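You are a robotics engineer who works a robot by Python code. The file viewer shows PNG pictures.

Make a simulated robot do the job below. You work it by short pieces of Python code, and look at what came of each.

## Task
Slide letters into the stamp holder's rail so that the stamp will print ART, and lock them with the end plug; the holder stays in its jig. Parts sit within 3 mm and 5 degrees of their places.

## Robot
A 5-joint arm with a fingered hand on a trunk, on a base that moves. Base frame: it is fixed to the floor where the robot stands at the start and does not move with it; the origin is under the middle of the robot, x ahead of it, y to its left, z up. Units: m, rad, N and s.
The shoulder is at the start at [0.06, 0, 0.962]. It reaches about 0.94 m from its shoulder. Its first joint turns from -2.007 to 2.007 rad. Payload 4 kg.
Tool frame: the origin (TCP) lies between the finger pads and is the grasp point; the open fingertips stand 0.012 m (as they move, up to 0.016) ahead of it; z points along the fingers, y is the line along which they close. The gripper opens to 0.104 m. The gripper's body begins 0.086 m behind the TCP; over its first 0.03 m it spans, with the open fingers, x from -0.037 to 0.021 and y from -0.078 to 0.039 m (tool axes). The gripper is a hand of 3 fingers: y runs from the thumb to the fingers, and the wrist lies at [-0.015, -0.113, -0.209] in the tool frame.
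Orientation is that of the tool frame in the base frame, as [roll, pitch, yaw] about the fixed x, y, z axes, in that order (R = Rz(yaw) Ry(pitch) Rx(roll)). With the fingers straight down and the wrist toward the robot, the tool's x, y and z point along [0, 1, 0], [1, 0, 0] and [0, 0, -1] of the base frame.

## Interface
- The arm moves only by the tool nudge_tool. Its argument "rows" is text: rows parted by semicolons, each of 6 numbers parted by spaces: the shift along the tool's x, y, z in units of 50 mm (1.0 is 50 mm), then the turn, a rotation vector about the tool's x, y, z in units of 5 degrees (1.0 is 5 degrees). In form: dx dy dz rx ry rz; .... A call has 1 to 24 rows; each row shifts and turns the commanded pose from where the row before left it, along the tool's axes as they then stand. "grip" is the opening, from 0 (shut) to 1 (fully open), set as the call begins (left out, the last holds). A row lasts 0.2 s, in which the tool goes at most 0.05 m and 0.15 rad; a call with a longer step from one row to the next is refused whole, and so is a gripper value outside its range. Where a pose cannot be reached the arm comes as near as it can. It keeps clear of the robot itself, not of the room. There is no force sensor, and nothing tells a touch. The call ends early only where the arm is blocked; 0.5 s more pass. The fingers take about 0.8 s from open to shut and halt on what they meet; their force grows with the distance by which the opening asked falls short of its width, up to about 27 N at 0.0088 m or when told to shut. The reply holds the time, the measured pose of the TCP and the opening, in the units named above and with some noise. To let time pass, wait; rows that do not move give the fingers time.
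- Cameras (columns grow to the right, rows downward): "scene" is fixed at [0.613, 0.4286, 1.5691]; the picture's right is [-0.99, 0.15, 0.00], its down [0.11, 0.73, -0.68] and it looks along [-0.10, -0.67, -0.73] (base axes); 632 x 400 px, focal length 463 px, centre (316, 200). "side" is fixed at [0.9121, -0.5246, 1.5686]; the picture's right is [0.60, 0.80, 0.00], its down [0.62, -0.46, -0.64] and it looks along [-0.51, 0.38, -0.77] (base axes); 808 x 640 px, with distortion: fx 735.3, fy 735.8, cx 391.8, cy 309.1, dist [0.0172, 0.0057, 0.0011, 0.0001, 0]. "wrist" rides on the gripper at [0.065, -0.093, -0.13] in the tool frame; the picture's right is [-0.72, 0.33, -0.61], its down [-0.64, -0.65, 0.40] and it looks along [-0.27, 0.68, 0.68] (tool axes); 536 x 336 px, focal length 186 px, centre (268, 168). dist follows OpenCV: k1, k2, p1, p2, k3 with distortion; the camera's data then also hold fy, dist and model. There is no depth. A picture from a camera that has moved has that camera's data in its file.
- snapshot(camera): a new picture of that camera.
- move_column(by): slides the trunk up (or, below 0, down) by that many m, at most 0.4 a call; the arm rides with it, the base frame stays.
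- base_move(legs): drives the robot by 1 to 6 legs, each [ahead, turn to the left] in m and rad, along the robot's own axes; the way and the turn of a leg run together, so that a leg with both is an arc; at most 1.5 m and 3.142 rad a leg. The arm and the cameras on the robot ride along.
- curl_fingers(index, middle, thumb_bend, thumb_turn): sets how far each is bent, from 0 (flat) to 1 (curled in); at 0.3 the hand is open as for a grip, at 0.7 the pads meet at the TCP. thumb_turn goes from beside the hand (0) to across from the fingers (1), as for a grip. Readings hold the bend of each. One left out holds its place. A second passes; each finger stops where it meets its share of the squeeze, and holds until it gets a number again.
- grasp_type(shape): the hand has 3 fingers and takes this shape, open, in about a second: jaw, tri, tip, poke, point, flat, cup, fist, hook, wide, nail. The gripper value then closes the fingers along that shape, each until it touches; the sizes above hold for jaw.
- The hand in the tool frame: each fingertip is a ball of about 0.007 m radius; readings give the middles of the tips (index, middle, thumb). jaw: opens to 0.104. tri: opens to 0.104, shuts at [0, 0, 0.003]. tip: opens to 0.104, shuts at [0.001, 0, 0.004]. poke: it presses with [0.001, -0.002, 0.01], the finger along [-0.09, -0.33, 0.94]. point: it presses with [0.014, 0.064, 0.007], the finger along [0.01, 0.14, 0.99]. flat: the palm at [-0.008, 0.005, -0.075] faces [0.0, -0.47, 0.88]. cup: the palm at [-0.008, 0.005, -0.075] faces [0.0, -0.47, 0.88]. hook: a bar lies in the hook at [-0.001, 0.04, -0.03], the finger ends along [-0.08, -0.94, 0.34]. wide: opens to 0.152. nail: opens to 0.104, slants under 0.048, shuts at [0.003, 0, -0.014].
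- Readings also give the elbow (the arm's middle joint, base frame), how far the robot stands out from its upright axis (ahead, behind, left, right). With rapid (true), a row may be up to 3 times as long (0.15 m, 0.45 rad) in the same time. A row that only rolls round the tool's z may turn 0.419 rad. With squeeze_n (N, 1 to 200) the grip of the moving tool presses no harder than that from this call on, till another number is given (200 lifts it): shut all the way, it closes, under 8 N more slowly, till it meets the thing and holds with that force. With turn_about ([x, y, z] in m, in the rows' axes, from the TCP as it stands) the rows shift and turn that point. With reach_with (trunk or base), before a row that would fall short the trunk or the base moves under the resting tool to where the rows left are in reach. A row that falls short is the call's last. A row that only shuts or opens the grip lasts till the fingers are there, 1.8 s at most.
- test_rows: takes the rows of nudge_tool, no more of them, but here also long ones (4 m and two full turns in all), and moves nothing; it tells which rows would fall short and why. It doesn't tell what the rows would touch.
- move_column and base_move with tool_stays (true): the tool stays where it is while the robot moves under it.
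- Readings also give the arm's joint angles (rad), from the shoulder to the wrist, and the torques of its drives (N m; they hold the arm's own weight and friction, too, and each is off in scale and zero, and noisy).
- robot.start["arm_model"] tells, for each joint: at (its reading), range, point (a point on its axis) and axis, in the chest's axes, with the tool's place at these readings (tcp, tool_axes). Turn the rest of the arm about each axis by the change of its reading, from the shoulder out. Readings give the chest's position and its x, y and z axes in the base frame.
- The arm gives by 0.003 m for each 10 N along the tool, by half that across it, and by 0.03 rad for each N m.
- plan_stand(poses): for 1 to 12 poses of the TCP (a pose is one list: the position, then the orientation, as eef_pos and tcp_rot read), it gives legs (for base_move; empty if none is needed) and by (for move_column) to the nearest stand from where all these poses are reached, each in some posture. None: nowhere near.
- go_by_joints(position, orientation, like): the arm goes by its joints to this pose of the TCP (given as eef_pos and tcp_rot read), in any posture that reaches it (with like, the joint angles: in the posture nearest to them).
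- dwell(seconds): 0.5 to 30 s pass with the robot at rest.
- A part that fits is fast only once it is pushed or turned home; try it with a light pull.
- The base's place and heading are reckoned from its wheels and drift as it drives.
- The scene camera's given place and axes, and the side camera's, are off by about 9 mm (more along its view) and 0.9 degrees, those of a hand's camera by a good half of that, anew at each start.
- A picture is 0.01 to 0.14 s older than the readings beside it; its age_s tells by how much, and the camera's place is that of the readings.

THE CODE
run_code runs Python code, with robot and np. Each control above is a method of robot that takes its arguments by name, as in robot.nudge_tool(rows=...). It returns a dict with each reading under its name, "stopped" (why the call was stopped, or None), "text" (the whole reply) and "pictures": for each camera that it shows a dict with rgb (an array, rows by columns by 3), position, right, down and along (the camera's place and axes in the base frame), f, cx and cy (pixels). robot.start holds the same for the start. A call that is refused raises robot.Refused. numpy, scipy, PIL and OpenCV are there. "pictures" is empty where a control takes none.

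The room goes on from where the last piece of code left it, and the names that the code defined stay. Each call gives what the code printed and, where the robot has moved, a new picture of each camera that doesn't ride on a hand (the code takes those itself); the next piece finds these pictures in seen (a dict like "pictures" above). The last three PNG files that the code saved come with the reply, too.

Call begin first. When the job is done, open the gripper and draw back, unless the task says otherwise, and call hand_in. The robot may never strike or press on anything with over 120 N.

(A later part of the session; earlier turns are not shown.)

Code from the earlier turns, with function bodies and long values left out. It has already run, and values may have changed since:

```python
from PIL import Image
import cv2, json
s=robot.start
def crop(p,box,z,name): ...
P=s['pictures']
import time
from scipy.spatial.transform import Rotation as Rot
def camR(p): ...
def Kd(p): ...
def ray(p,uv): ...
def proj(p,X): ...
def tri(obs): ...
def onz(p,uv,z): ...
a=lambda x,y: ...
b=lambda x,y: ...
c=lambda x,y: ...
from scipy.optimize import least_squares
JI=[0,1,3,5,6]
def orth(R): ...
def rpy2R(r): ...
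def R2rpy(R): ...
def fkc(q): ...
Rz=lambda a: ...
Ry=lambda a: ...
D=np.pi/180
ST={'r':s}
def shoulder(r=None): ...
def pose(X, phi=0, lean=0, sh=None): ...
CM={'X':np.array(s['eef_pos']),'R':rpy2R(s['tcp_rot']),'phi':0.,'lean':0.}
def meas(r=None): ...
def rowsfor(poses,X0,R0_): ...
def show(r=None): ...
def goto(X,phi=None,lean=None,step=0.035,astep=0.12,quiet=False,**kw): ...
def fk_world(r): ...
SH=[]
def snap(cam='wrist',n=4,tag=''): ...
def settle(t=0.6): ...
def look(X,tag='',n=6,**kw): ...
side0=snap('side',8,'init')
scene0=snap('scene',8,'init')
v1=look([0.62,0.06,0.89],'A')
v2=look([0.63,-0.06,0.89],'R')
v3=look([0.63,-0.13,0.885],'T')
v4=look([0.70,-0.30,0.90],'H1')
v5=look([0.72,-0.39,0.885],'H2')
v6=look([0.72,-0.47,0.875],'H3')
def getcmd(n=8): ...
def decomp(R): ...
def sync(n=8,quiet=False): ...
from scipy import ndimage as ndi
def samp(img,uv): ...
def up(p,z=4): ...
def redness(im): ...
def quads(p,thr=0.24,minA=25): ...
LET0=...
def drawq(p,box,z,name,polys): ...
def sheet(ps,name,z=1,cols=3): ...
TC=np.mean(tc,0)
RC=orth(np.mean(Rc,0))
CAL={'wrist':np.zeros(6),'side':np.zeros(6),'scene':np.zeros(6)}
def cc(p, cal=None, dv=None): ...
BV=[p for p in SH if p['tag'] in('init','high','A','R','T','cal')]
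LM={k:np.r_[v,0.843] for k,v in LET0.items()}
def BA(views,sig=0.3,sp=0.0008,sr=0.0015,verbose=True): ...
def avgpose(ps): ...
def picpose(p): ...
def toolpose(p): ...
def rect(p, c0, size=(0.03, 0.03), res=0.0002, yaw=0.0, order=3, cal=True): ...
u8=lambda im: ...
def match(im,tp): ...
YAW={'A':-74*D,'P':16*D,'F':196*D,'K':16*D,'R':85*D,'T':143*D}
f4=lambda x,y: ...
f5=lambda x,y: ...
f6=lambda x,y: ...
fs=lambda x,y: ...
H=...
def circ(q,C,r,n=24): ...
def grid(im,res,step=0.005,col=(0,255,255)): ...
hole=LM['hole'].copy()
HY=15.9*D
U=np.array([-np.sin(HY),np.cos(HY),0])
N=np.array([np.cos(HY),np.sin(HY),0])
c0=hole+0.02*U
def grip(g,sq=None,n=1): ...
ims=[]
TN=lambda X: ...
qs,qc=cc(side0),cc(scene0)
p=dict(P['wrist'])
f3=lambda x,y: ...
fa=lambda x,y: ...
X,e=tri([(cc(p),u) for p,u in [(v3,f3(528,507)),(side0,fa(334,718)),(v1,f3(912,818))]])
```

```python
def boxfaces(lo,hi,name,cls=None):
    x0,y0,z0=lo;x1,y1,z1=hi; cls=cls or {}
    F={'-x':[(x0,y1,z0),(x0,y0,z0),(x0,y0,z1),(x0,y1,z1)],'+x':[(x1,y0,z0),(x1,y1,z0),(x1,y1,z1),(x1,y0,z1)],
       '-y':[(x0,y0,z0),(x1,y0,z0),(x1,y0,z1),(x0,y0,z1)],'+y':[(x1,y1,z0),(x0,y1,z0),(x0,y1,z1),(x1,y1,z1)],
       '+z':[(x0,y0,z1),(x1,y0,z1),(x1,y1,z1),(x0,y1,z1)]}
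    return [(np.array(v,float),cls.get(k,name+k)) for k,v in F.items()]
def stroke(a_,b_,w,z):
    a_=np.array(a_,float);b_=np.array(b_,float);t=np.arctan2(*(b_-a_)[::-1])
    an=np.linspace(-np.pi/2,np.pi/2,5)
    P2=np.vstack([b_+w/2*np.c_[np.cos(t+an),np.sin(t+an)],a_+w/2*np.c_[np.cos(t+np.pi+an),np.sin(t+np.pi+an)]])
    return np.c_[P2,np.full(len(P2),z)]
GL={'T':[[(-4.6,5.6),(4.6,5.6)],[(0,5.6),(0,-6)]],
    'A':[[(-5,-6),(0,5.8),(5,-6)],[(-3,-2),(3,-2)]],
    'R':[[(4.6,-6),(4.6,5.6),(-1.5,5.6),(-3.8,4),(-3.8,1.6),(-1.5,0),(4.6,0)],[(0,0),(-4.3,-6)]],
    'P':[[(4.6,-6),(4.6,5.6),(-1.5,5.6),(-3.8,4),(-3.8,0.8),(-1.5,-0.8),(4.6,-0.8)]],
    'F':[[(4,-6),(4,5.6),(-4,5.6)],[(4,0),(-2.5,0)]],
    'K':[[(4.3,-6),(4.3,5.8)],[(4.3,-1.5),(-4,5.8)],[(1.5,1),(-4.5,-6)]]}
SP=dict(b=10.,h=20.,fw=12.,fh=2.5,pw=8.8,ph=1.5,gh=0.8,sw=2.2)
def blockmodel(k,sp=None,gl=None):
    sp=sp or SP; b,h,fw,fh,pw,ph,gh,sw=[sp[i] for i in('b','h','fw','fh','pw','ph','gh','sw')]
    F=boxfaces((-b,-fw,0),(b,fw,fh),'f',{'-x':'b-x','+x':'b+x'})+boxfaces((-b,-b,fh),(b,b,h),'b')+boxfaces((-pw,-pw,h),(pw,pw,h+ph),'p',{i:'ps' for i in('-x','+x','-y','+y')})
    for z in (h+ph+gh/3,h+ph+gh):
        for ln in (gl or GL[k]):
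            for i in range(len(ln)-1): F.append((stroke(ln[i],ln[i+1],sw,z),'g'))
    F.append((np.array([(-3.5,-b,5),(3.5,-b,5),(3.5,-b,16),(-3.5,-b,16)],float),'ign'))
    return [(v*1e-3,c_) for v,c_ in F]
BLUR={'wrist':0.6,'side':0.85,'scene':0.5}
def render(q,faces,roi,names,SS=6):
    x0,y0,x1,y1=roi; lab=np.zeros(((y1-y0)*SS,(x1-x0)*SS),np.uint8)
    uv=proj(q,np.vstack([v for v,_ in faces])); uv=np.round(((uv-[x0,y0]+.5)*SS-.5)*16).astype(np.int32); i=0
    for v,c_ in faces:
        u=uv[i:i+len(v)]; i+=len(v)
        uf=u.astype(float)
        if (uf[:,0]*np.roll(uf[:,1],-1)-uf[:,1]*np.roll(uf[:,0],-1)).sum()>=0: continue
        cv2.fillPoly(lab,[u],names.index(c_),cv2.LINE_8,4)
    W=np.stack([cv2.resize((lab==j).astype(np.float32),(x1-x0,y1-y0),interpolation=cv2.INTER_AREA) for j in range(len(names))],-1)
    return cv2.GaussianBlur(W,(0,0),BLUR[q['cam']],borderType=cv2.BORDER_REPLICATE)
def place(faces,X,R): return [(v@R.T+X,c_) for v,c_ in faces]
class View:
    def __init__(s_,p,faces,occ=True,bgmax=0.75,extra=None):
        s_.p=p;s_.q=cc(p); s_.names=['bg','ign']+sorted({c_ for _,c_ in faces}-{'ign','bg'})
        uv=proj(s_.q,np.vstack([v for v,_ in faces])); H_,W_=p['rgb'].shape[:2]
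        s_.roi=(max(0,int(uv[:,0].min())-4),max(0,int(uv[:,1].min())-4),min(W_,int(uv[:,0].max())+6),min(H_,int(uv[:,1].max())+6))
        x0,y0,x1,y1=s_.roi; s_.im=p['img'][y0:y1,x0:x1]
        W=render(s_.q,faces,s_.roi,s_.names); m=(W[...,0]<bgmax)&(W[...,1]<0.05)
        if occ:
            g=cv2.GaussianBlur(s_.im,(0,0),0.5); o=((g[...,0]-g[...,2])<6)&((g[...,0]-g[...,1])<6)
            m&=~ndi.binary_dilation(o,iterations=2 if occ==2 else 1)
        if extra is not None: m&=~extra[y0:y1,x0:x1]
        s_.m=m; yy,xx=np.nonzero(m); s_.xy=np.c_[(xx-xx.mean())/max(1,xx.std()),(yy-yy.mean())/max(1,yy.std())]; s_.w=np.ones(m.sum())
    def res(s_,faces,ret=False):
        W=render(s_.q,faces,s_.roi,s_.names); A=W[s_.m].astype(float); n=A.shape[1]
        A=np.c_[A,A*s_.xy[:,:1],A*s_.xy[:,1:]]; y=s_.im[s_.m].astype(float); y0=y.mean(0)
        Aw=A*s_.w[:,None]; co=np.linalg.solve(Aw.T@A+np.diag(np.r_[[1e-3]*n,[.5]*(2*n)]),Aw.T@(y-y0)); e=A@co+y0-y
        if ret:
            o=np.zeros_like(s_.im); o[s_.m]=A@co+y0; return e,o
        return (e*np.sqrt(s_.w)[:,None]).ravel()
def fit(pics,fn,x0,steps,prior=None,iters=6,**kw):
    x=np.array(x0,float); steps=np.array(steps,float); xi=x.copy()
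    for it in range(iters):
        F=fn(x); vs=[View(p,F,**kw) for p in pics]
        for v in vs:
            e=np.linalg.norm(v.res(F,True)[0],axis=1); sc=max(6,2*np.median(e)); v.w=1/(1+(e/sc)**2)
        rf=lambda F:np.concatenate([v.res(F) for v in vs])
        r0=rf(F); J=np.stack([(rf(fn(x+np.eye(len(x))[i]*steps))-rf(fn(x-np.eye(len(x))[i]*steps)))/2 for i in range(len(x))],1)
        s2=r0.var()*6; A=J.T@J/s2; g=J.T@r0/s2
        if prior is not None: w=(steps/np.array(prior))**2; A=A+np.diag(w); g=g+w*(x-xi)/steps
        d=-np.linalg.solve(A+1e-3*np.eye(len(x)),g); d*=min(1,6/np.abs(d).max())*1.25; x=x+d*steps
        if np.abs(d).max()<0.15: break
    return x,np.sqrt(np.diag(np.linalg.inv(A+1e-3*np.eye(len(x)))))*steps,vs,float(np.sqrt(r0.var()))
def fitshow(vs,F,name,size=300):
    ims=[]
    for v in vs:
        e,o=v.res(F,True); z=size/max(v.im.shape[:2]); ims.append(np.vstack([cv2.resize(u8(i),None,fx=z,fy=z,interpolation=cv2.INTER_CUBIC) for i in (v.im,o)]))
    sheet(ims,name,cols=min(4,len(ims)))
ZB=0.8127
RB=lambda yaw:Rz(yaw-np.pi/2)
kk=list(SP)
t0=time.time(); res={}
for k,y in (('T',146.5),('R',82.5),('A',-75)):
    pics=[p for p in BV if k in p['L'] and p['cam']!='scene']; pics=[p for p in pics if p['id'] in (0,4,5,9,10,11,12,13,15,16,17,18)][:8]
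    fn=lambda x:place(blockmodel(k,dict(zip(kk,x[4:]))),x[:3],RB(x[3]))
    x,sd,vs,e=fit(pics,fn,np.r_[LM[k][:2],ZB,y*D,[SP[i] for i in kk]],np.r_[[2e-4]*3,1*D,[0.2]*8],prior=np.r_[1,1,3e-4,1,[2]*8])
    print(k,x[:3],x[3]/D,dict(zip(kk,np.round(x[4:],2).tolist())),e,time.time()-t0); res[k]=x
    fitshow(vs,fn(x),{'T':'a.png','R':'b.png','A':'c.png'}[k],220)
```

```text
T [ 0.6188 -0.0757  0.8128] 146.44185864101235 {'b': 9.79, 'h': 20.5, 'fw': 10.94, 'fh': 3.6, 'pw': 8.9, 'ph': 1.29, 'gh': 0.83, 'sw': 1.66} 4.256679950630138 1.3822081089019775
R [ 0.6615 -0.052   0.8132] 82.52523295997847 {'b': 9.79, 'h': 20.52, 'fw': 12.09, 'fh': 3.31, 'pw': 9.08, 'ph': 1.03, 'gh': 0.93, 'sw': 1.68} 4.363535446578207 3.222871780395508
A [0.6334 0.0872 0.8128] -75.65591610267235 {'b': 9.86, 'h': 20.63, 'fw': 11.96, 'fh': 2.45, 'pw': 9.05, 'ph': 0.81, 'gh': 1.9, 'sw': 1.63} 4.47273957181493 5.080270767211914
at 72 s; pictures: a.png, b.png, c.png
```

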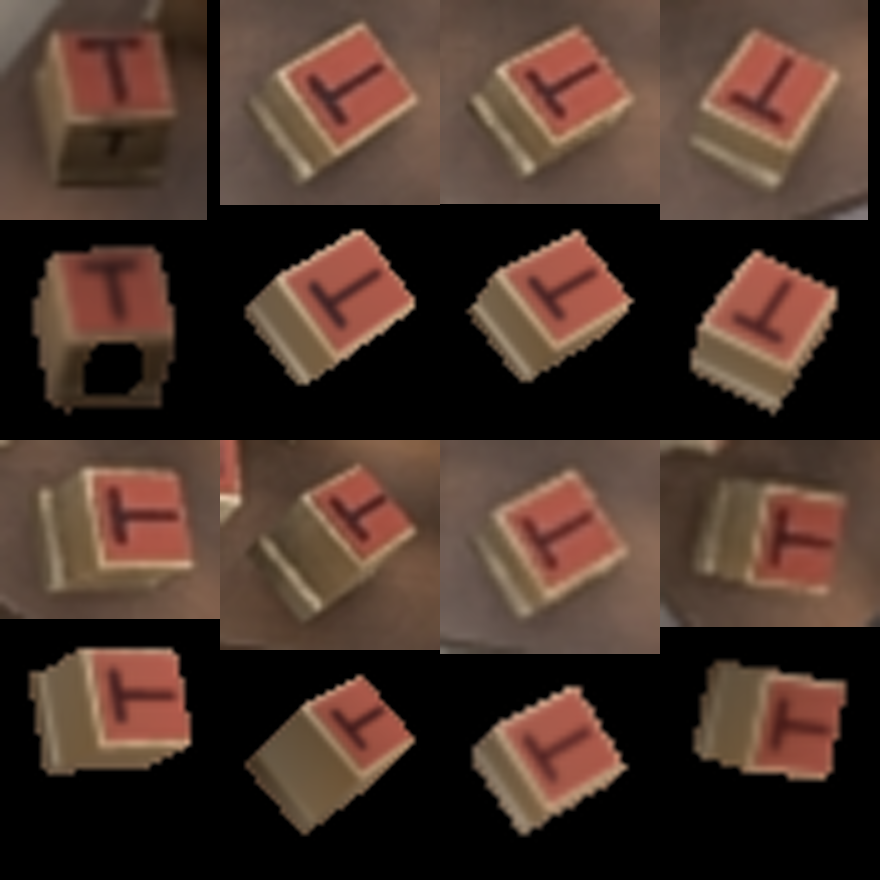

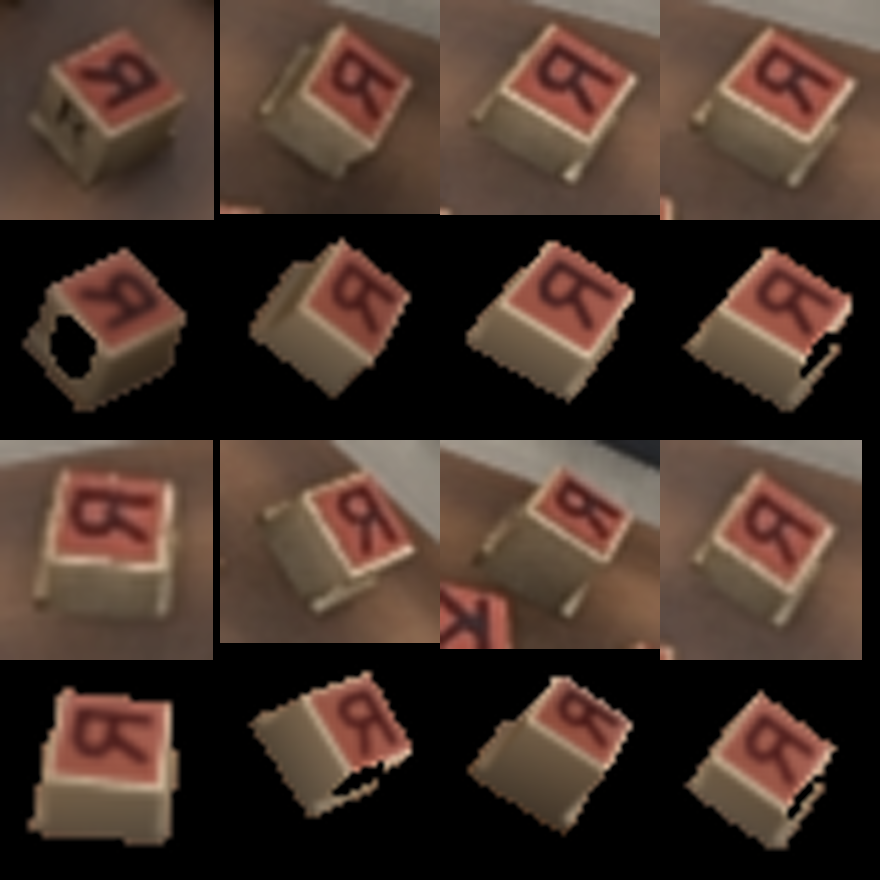

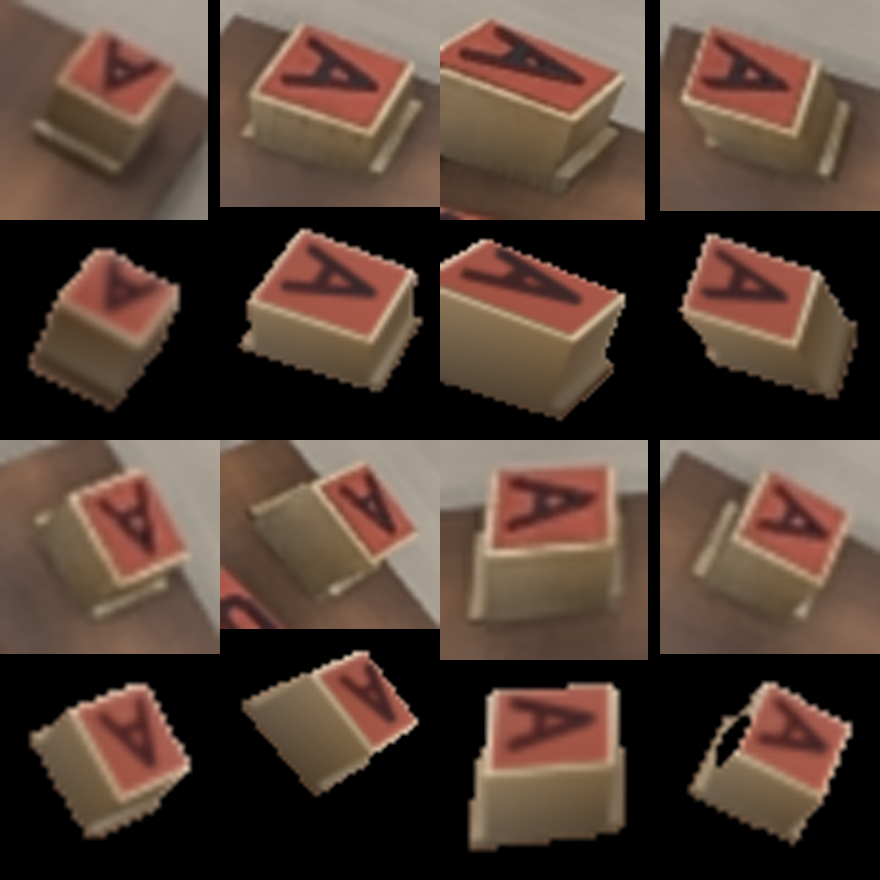

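```python
def blockmodel(k,sp=None,gl=None):
    sp=sp or SP; b,h,fw,fh,pw,ph,gh,sw=[sp[i] for i in('b','h','fw','fh','pw','ph','gh','sw')]
    F=boxfaces((-b,-fw,0),(b,0,fh),'f',{'-x':'b-x','+x':'b+x'})[:3]+boxfaces((-b,0,0),(b,fw,fh),'e',{'-x':'b-x','+x':'b+x'})[:2]+[boxfaces((-b,0,0),(b,fw,fh),'e')[3]]
    F+=[boxfaces((-b,-fw,0),(b,0,fh),'f')[4],boxfaces((-b,0,0),(b,fw,fh),'e')[4]]
    F+=boxfaces((-b,-b,fh),(b,b,h),'b')+boxfaces((-pw,-pw,h),(pw,pw,h+ph),'p',{i:'ps' for i in('-x','+x','-y','+y')})
    F.insert(13,(np.array([(-3.5,-b,5),(3.5,-b,5),(3.5,-b,16),(-3.5,-b,16)],float),'ign'))
    for ln in (gl or GL[k]):
        for i in range(len(ln)-1): F.append((stroke(ln[i],ln[i+1],sw,h+ph+gh),'g'))
    return [(v*1e-3,c_) for v,c_ in F]
SP.update(b=9.9,h=20.6,fw=12,fh=3,pw=9,ph=1.2,gh=0.8,sw=1.8)
YAW.update(T=146.5*D,R=82.5*D,A=-75.6*D,P=21*D,F=191*D,K=20*D)
BP={k:np.r_[LM[k][:2],ZB,YAW[k]] for k in LET0}
for k in 'TRA': BP[k]=res[k][:4].copy()
def unflat(k,v):
    o=[];i=0
    for ln in GL[k]: o.append([tuple(v[i+2*j:i+2*j+2]) for j in range(len(ln))]); i+=2*len(ln)
    return o
PICS={k:[p for p in BV if k in p['L'] and p['cam']!='scene' and p['id'] in (0,4,5,9,10,11,12,13,15,16,17,18)][:8] for k in LET0}
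t0=time.time()
for rep in range(2):
  sps=[]
  for k in LET0:
    g0=np.concatenate([np.ravel(l) for l in GL[k]])
    fn=lambda x:place(blockmodel(k,SP,unflat(k,x[3:])),np.r_[x[:2],ZB],RB(x[2]))
    x,sd,vs,e=fit(PICS[k],fn,np.r_[BP[k][[0,1,3]],g0],np.r_[2e-4,2e-4,1*D,[0.25]*len(g0)],prior=np.r_[1,1,1,[0.7]*len(g0)],bgmax=0.9,iters=4)
    GL[k]=unflat(k,x[3:]); BP[k]=np.r_[x[:2],ZB,x[2]]
    fn=lambda x:place(blockmodel(k,dict(zip(kk,x[4:]))),x[:3],RB(x[3]))
    x,sd,vs,e=fit(PICS[k],fn,np.r_[BP[k],[SP[i] for i in kk]],np.r_[[2e-4]*3,1*D,[0.2]*8],prior=np.r_[1,1,3e-4,1,[1]*8],bgmax=0.9,iters=4)
    sps.append(x[4:])
    if rep: print(k,x[:3],round(x[3]/D,2),dict(zip(kk,np.round(x[4:],2).tolist())),round(e,2),round(time.time()-t0))
    if k=='A': fitshow(vs,fn(x),'a.png',220)
  SP.update(dict(zip(kk,np.median(sps,0))))
print(SP)
HP=dict(wo=15.6,wi=12.6,wl=10.4,hw=6.5,xs=-70.,xo=30.,xl=-10.,hr=3.1,zj=-10.,jw=29.,j0=-88.,j1=43.,hs=7.,hb=-20.)
def disc(cx,cy,r,z,n=20):
    t=np.linspace(0,2*np.pi,n,endpoint=False); return np.c_[cx+r*np.cos(t),cy+r*np.sin(t),np.full(n,z)]
def holdermodel(hp=None,cam=None):
    # origin: hole centre on the rail floor; x toward the open end, y away from the robot's side
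    h=hp or HP; wo,wi,wl,hw,xs,xo,xl,hr,zj,jw,j0,j1,hs,hb=[h[i] for i in HP]
    F=boxfaces((j0,-jw,zj+hb),(j1,jw,zj),'j')+boxfaces((xs-4,-wo,zj),(xo,wo,0),'b')+[(disc(0,0,hr,0),'hole')]
    Wl=boxfaces((xs,-wo,0),(xo,-wi,hw),'n')+boxfaces((xs,wi,0),(xo,wo,hw),'w')
    St=boxfaces((xs-4,-wo,0),(xs,wo,hs),'s')
    inner=[f for f in Wl if f[1] in('n+y','w-y')]+[f for f in St if f[1]=='s+x']
    lips=[(np.array([(xs,wl,hw-3),(xl-2,wl,hw-3),(xl-2,wl,hw),(xs,wl,hw)]),'lw'),(np.array([(xl-2,-wl,hw-3),(xs,-wl,hw-3),(xs,-wl,hw),(xl-2,-wl,hw)]),'ln'),
          (np.array([(xs,wl,hw),(xl-2,wl,hw),(xl+.5,wi,hw),(xs,wi,hw)]),'lwz'),(np.array([(xs,-wi,hw),(xl+.5,-wi,hw),(xl-2,-wl,hw),(xs,-wl,hw)]),'lnz')]
    F+=inner+lips+[f for f in Wl if f[1] not in('n+y','w-y','n-x','w-x')]+[f for f in St if f[1]!='s+x']
    return [(v*1e-3,c_) for v,c_ in F]
hk=list(HP)
fn=lambda x:place(holdermodel(dict(zip(hk,x[4:]))),x[:3],RB(x[3]))
x,sd,vs,e=fit([v4,v5,v6,side0],fn,np.r_[hole,HY,[HP[i] for i in hk]],np.r_[[2e-4]*3,.2*D,[0.25]*len(hk)],prior=np.r_[1,1,1,1,[2]*len(hk)],bgmax=0.95,iters=10,occ=2)
print(x[:3],x[3]/D,dict(zip(hk,np.round(x[4:],2).tolist())),e); fitshow(vs,fn(x),'b.png',400); hres=x
```

```text
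A [0.6335 0.0872 0.8131] -75.7 {'b': 9.92, 'h': 20.31, 'fw': 11.9, 'fh': 4.48, 'pw': 8.79, 'ph': 1.19, 'gh': 0.86, 'sw': 2.35} 4.16 17
P [0.5833 0.0678 0.8131] 20.09 {'b': 9.86, 'h': 20.38, 'fw': 12.04, 'fh': 2.65, 'pw': 8.88, 'ph': 1.48, 'gh': 0.44, 'sw': 2.3} 3.96 21
F [0.6511 0.002  0.8125] 192.06 {'b': 9.9, 'h': 20.69, 'fw': 11.99, 'fh': 6.12, 'pw': 8.87, 'ph': 1.38, 'gh': 0.84, 'sw': 1.9} 3.85 23
K [ 0.6134 -0.0378  0.8134] 19.03 {'b': 9.83, 'h': 20.04, 'fw': 12.16, 'fh': 2.22, 'pw': 8.91, 'ph': 1.39, 'gh': 0.55, 'sw': 1.79} 3.99 25
R [ 0.6618 -0.0521  0.8125] 82.31 {'b': 9.85, 'h': 20.84, 'fw': 11.97, 'fh': 4.31, 'pw': 9.05, 'ph': 1.14, 'gh': 0.89, 'sw': 1.87} 4.14 28
T [ 0.6191 -0.0759  0.8134] 145.86 {'b': 9.95, 'h': 19.74, 'fw': 11.93, 'fh': 4.91, 'pw': 8.84, 'ph': 1.56, 'gh': 0.73, 'sw': 1.6} 3.8 29
{'b': np.float64(9.877154029635626), 'h': np.float64(20.346022645759884), 'fw': np.float64(11.982301984614802), 'fh': np.float64(4.395570701927718), 'pw': np.float64(8.871259657067466), 'ph': np.float64(1.3858006531302345), 'gh': np.float64(0.787616198788023), 'sw': np.float64(1.8875579360261152)}
[ 0.7397 -0.3665  0.8343] 15.89226384812393 {'wo': 15.12, 'wi': 11.87, 'wl': 9.1, 'hw': 6.99, 'xs': -69.73, 'xo': 30.02, 'xl': -9.99, 'hr': 3.09, 'zj': -10.86, 'jw': 29.3, 'j0': -87.38, 'j1': 43.56, 'hs': 8.48, 'hb': -24.52} 7.202852341588743
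at 72 s; pictures: a.png, b.png
```

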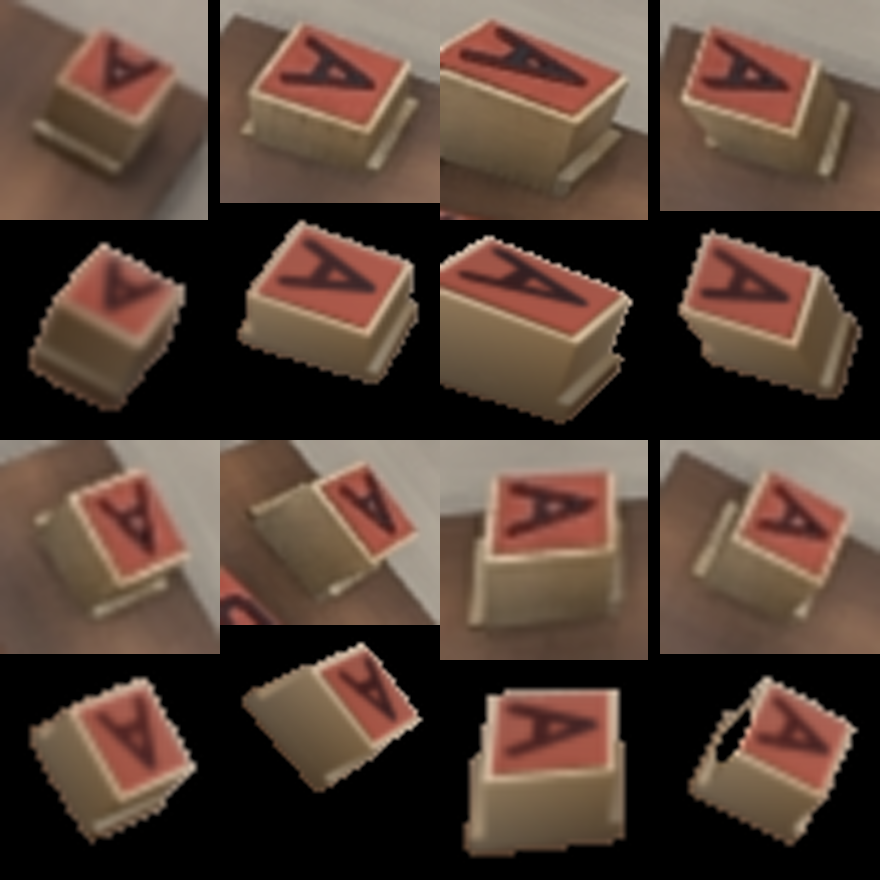

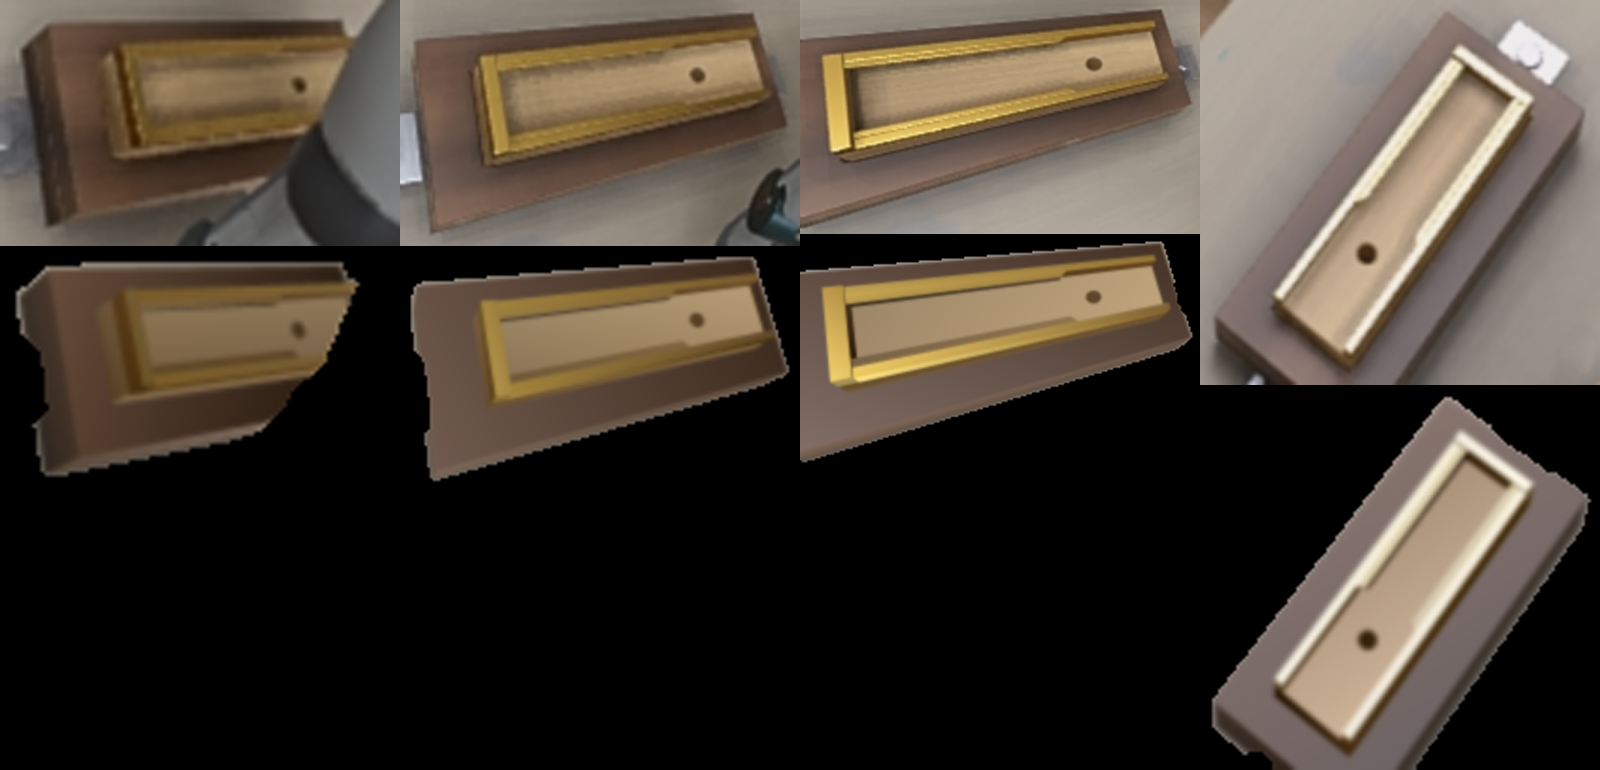

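```python
SP.update(fh=3.2,b=9.9)
HP.update(dict(zip(hk,hres[4:]))); HP.update(wl=9.8,wi=12.2); HX=hres[:4].copy()
OW={'t':np.zeros(3),'th':0.}
def o2w(X,ow=None): ow=ow or OW; return Rz(ow['th'])@np.array(X)+ow['t']
def w2o(X,ow=None): ow=ow or OW; return Rz(-ow['th'])@(np.array(X)-ow['t'])
def toolW(p):
    X,R=toolpose(p); ow=p.get('ow')
    if ow: X=o2w(X,ow);R=Rz(ow['th'])@R
    dv=p.get('dv')
    if dv is not None: X=X+dv[:3]; R=Rot.from_rotvec(dv[3:]).as_matrix()@R
    return X,R
_cc=cc
def cc(p,cal=None,dv=None):
    if p['cam']!='wrist' or dv is not None: return _cc(p,cal,dv)
    e=(cal or CAL)['wrist']; q=dict(p); X,R=toolW(p)
    q['position']=X+R@(TC+e[:3]); q['right'],q['down'],q['along']=Rot.from_rotvec(e[3:]).as_matrix()@RC@R.T; return q
_snap=snap
def snap(cam='wrist',n=4,tag=''):
    p=_snap(cam,n,tag); p['ow']=dict(OW); return p
def now():
    return avgpose([meas(),fk_world(ST['r'])])
def gotoW(X,**kw): return goto(w2o(X),**kw)
def servo(XW,tol=0.0006,n=4,**kw):
    T=w2o(XW); goto(T,quiet=True,**kw); settle()
    for i in range(n):
        e=T-now()[0]
        if np.linalg.norm(e)<tol: break
        goto(CM['X']+np.clip(e,-.004,.004),quiet=True); settle()
        print('  servo',np.round(e*1e3,1),'->',np.round((T-now()[0])*1e3,1))
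def blockfit(k,pics,x0=None,name=None,**kw):
    x0=BP[k] if x0 is None else x0
    fn=lambda x:place(blockmodel(k),x[:3],RB(x[3]))
    x,sd,vs,e=fit(pics,fn,x0,np.r_[[2e-4]*3,1*D],prior=np.r_[1,1,kw.pop('sz',2e-4),1],bgmax=0.9,iters=kw.pop('iters',10),**kw)
    if name: fitshow(vs,fn(x),name)
    return x,e
def around(p,X,half=50,z=5):
    uv=proj(cc(p),X)[0]; im=cv2.getRectSubPix(p['rgb'],(2*half,2*half),(float(int(uv[0]))-.5,float(int(uv[1]))-.5))
    return cv2.resize(im,None,fx=z,fy=z,interpolation=cv2.INTER_CUBIC)
def views(name='a.png',X=None,n=4):
    X=o2w(now()[0]) if X is None else X
    w=snap(n=n);sd=snap('side',n=n);sc=snap('scene',n=n)
    sheet([around(w,X,50,5),around(sd,X,42,6),around(sc,X,25,10)],name); return w,sd,sc
grip(0.33)
tgt=np.r_[BP['R'][:2],0.865]
gotoW(tgt+[0,0,.03]); servo(tgt); show()
w,sd,sc=views(X=BP['R'][:3]+[0,0,.03])
print(blockfit('R',[w],name='b.png'),BP['R'],'closing az',np.arctan2(*toolW(w)[1][1::-1,1])/D,ST['r']['fingertips'])
```

```text
t 74.7 pos [ 0.6578 -0.0521  0.8976] err mm [-4.2  0.   2.6] rot err deg [-0.04  0.15 -0.04] w 0.0326 stop None
  servo [ 2.6 -3.2 -0.3] -> [-1.2  1.4 -0.9]
  servo [-1.2  1.4 -0.9] -> [0.4 0.8 0.3]
  servo [0.4 0.8 0.3] -> [-0.2  0.5  0.6]
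  servo [-0.2  0.5  0.6] -> [-0.2  0.5  0.6]
t 80.1 pos [ 0.6616 -0.0526  0.8644] err mm [-2.   0.1 -0.3] rot err deg [ 0.17 -0.05 -0.23] w 0.0326 stop None
(array([ 0.6608, -0.051 ,  0.8126,  1.3654]), 1.6890783054113208) [ 0.662  -0.0521  0.8127  1.4329] closing az -6.647969778535635 [[-0.0003, 0.0238, 0.004], [-0.0091, -0.0039, -0.0472], [-0.0003, -0.0253, 0.0031]]
at 80 s; pictures: scene, side, a.png, b.png
```

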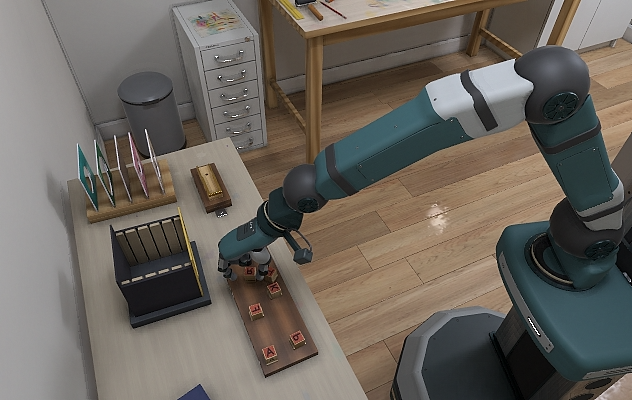

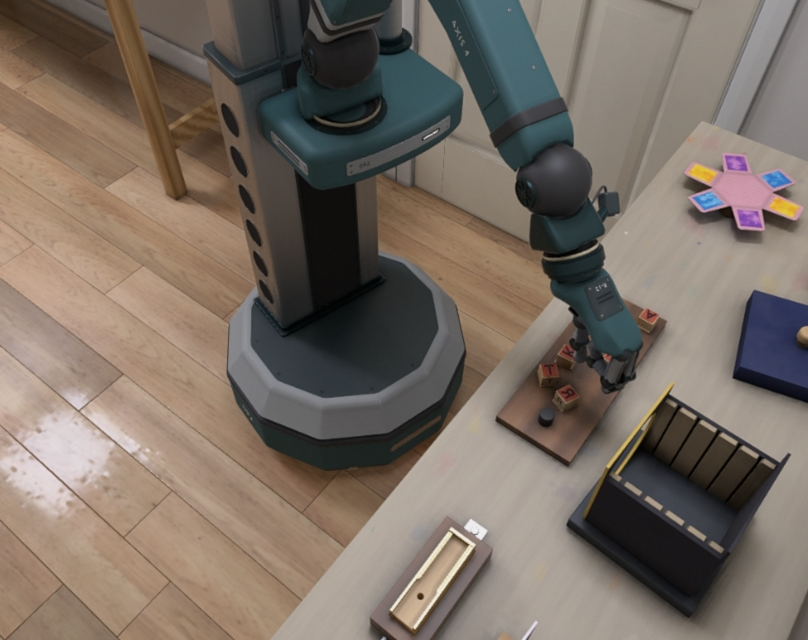

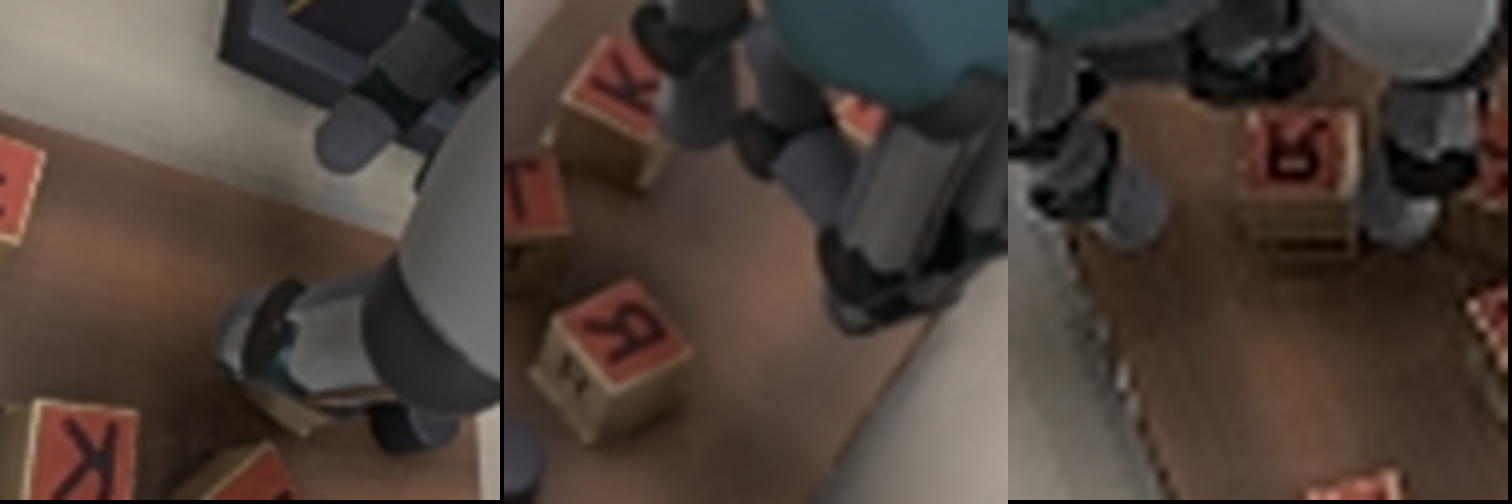

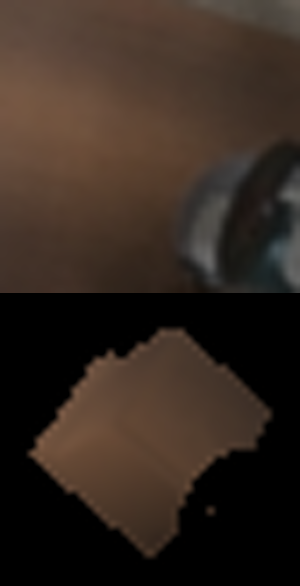

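```python
gotoW([0.655,-0.07,0.90]); p=look([0.625,-0.15,0.89],'re'); sd=snap('side',6); sc=snap('scene',6)
g=onz(cc(sd),(567,395),0.8355); print(g)
old={k:v.copy() for k,v in BP.items()}
x,e=blockfit('R',[sd],np.r_[g[:2],ZB,BP['R'][3]]); x,e=blockfit('R',[sd,p],x,name='b.png'); BP['R']=x; print('R',x[:3],x[3]/D,e,TN(x))
for k in 'TKFAP':
    x,e=blockfit(k,[sd]+([p] if k in 'TKF' else [])); print(k,np.round((x-old[k])[:3]*1e3,2),round((x-old[k])[3]/D,2),e)
crop(p,(80,100,300,260),5,'a.png')
Image.fromarray(u8(np.abs(sd['img']-side0['img'])*3)).save('c.png')
```

```text
t 81.0 pos [ 0.6547 -0.0696  0.8993] err mm [-0.3  0.4 -0.7] rot err deg [-0.09 -0.25  0.19] w 0.0326 stop None
t 82.6 pos [ 0.6258 -0.1487  0.8915] err mm [0.8 1.3 1.5] rot err deg [ 0.03 -0.1   0.14] w 0.0326 stop None
[ 0.6581 -0.0847  0.8355]
R [ 0.6561 -0.0816  0.8128] 82.6442222504581 4.461548995360681 [ 0.6087 -0.2582]
T [-0.18  0.23  0.06] 0.24 4.795868517707975
K [-0.29  0.23  0.2 ] 0.31 4.060796577182918
F [-0.48  0.18  0.33] -0.06 4.323244522118957
A [-0.46 -0.27 -0.07] -1.0 6.965444415965585
P [-0.33  0.14  0.1 ] 0.07 3.685771856068178
at 83 s; pictures: scene, side, b.png, a.png, c.png
```

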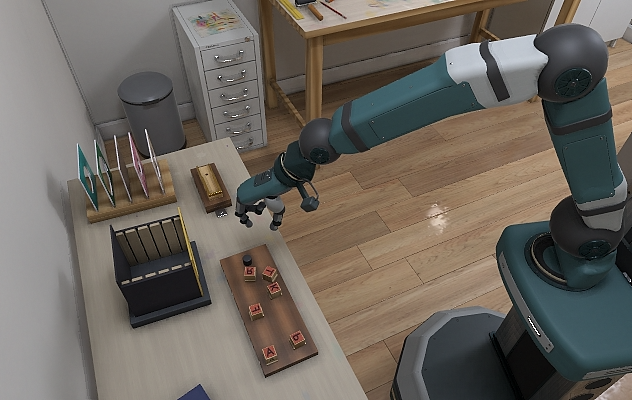

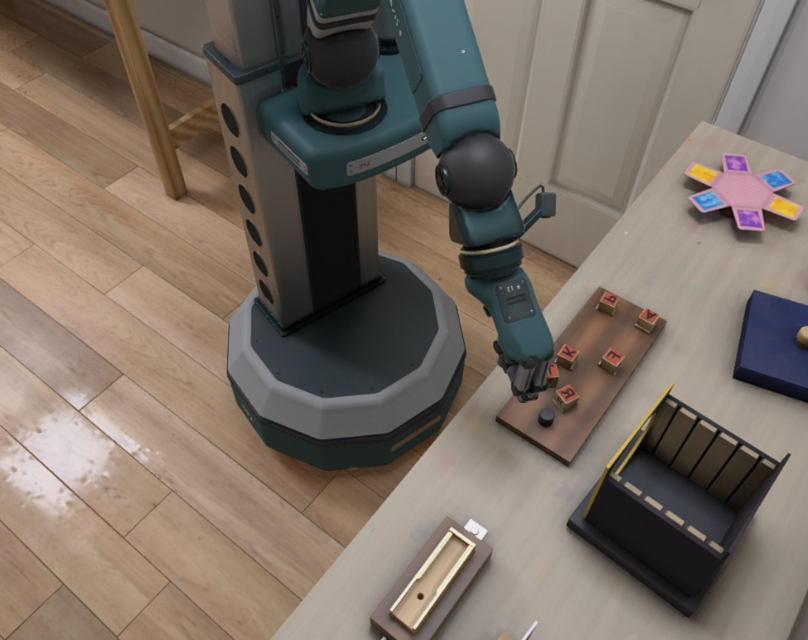

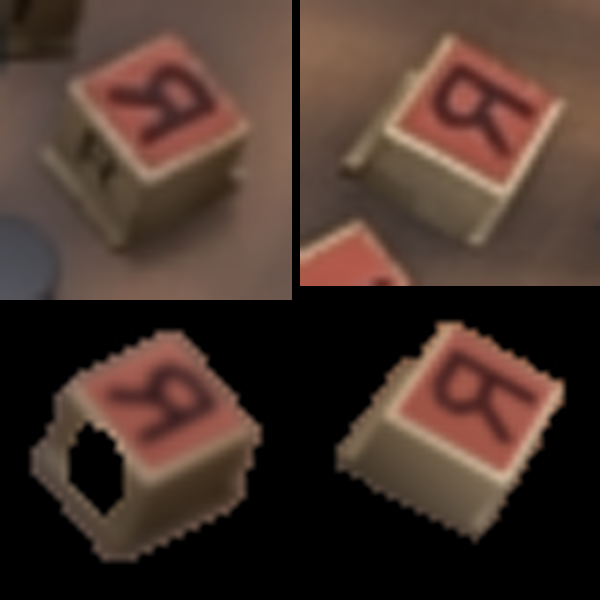

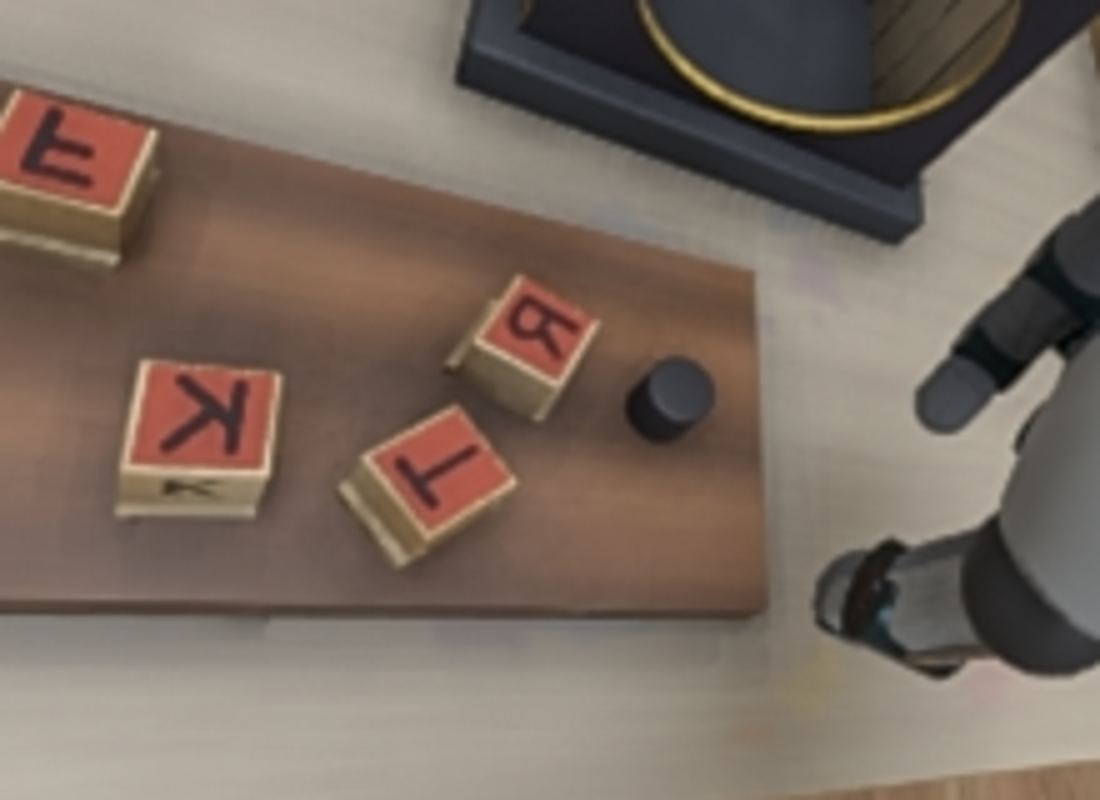

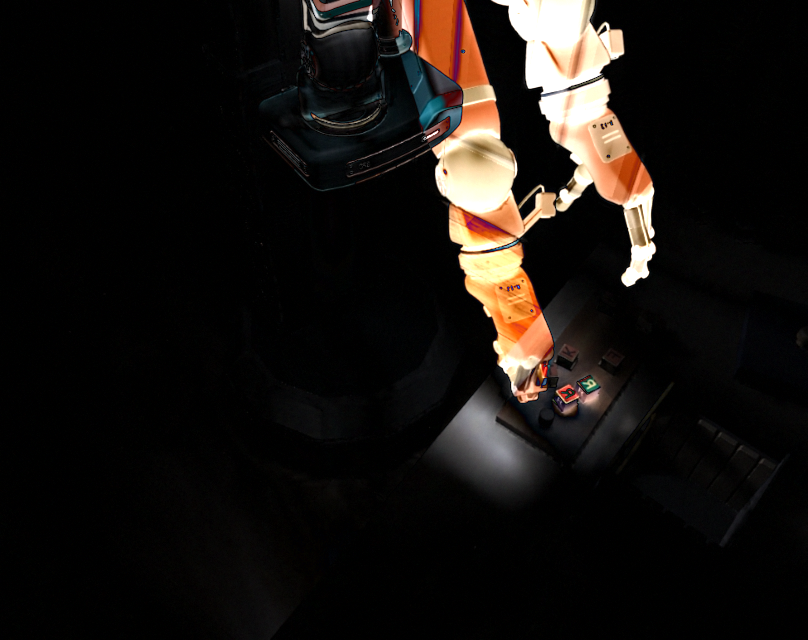

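```python
def solve_y(XW,yW):
    # roll and lean that give the closing axis yW (world) at XW
    X=w2o(XW); y=Rz(-OW['th'])@np.array(yW)
    so=least_squares(lambda v:pose(X,v[0],v[1])[:,1]-y,[0,0]); return dict(phi=so.x[0],lean=so.x[1])
azv=lambda a:np.array([np.cos(a),np.sin(a),0])
def tn2w(n,u,z): return n*N+u*U+np.array([0,0,z])
BALL=np.array([0.0002,-0.0003,0.0033])
def tcp_for(Pw,o):
    # TCP place that puts the middle of the two tips at Pw
    R=Rz(OW['th'])@pose(w2o(Pw),o['phi'],o['lean']); return Pw-R@BALL
def status():
    r=ST['r']; X,R=now(); Xw=o2w(X); Rw=Rz(OW['th'])@R
    print('TCP(W)',Xw,'tn',TN(Xw),'clos az rel',round((np.arctan2(Rw[1,1],Rw[0,1])-HY)/D,1),'phi,lean',round(CM['phi']/D,1),round(CM['lean']/D,1),'meas-cmd',np.round((X-CM['X'])*1e3,1),'w',r['gripper_width'],'tips',r['fingertips'][0],r['fingertips'][2],'tq',np.array(r['joint torques'])[JI])
Pw=np.r_[BP['A'][:2],ZB+0.015]; o=solve_y(Pw,azv(BP['A'][3]+90*D)); print(o)
grip(0.30)
gotoW(tcp_for(Pw,o)+[0,0,.06],**o); gotoW(tcp_for(Pw,o)+[0,0,.025]); settle(); status()
w,sd,sc=views(X=BP['A'][:3]+[0,0,.03])
x,e=blockfit('A',[w],name='b.png'); print(x[:3],x[3]/D,e,BP['A'])
```

```text
{'phi': np.float64(-0.14204384601882344), 'lean': np.float64(0.004871683153435711)}
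t 84.9 pos [0.6318 0.0865 0.8936] err mm [-2.2 -1.   2.6] rot err deg [ 0.07  0.17 -0.12] w 0.032 stop None
t 85.7 pos [0.6335 0.0848 0.8585] err mm [-0.5 -2.7  2.5] rot err deg [ 0.07  0.17 -0.17] w 0.032 stop None
TCP(W) [0.6336 0.0851 0.8591] tn [ 0.6327 -0.0918] clos az rel -1.9 phi,lean -8.1 0.3 meas-cmd [-0.4 -2.4  3.1] w 0.032 tips [0.0001, 0.0227, 0.0043] [0.0004, -0.0246, 0.0031] tq [  0.36 -14.7   -7.74  -0.63   0.03]
[0.6336 0.0869 0.813 ] -75.29296167129765 3.597549137222252 [ 0.6337  0.0874  0.8127 -1.3229]
at 86 s; pictures: scene, side, a.png, b.png
```

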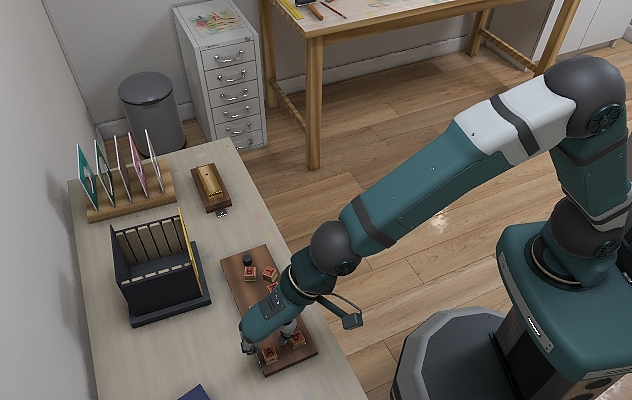

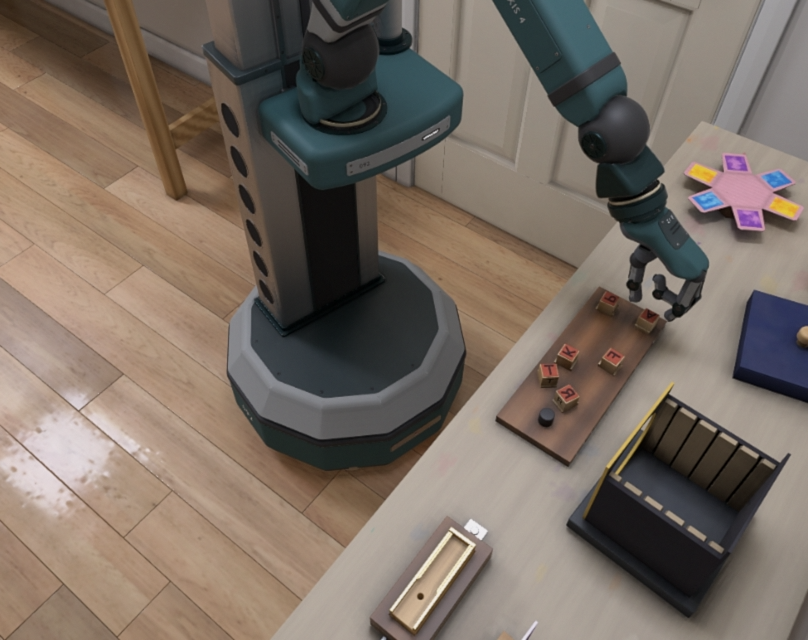

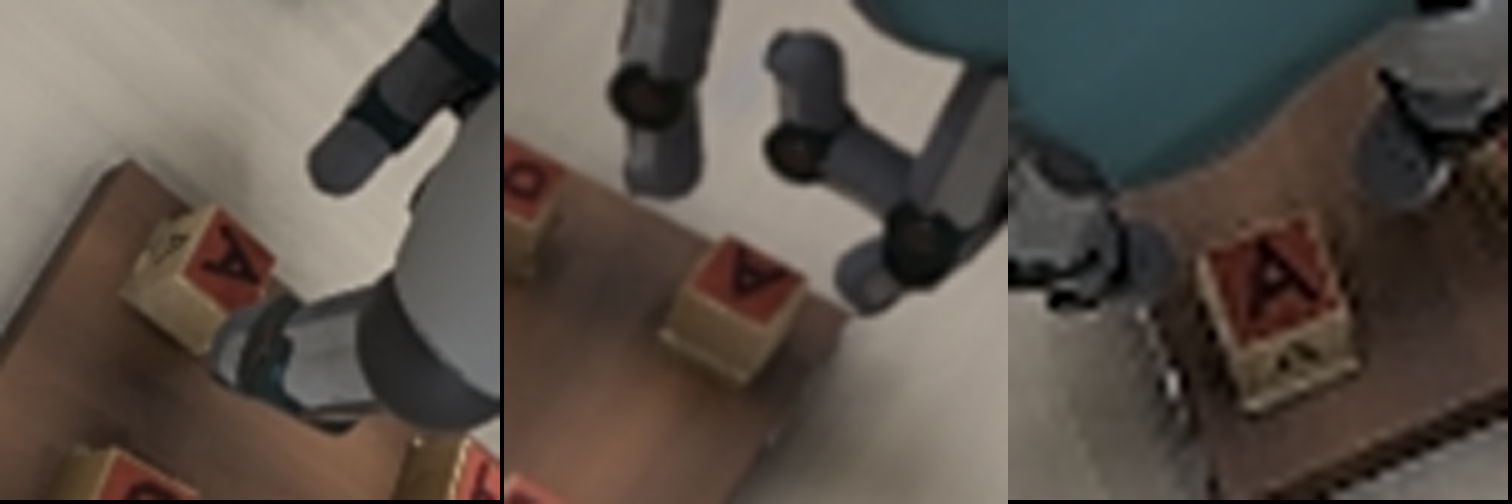

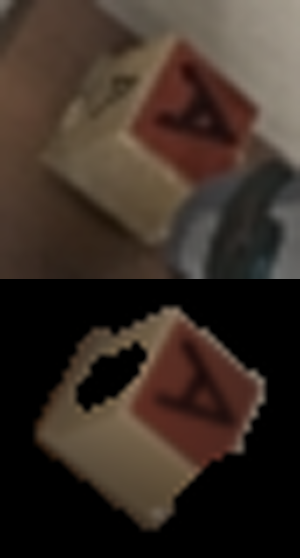

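```python
def servo(XW,tol=0.0006,n=5,gain=0.7,verbose=True,**kw):
    T=w2o(XW); goto(T+kw.pop('off',0),quiet=True,**kw); settle(); log=[np.round((T-now()[0])*1e3,1).tolist()]
    for i in range(n):
        e=T-now()[0]
        if np.linalg.norm(e)<tol: break
        goto(CM['X']+gain*np.clip(e,-.004,.004),quiet=True); settle(); log.append(np.round((T-now()[0])*1e3,1).tolist())
    if verbose: print('  servo',log)
servo(tcp_for(Pw,o),step=0.01); status()
w,sd,sc=views('a.png',X=Pw)
x,e=blockfit('A',[w]); print(x[:3],x[3]/D,e)
if np.linalg.norm(x[:2]-BP['A'][:2])<0.0015 and e<6:
    grip(0,sq=6); settle(); status(); w,sd,sc=views('b.png',X=Pw)
    x,e=blockfit('A',[w,sd],name='c.png'); print(x[:3],x[3]/D,e)
```

```text
servo [[-0.7, 1.0, -1.7], [1.2, 1.0, 0.4], [1.1, 0.6, 0.9], [-0.1, -1.3, 0.2], [-0.8, -0.2, -0.4], [-0.8, -0.2, -0.4]]
TCP(W) [0.6348 0.0877 0.8314] tn [ 0.6345 -0.0896] clos az rel -1.9 phi,lean -8.1 0.3 meas-cmd [ 0.3 -0.6  0.9] w 0.032 tips [0.0001, 0.0227, 0.0043] [0.0004, -0.0246, 0.0031] tq [  0.41 -14.71  -7.52  -0.61   0.04]
[0.6343 0.0872 0.8125] -75.51509614038379 3.4885311741628415
TCP(W) [0.6348 0.0877 0.8314] tn [ 0.6345 -0.0896] clos az rel -1.9 phi,lean -8.1 0.3 meas-cmd [ 0.3 -0.6  0.9] w 0.0157 tips [0.0007, 0.015, 0.0041] [0.0005, -0.0163, 0.0027] tq [  0.42 -14.9   -7.47  -0.64   0.04]
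[0.6349 0.0874 0.813 ] -74.55848617704368 4.266517317093472
at 95 s; pictures: scene, side, a.png, b.png, c.png
```

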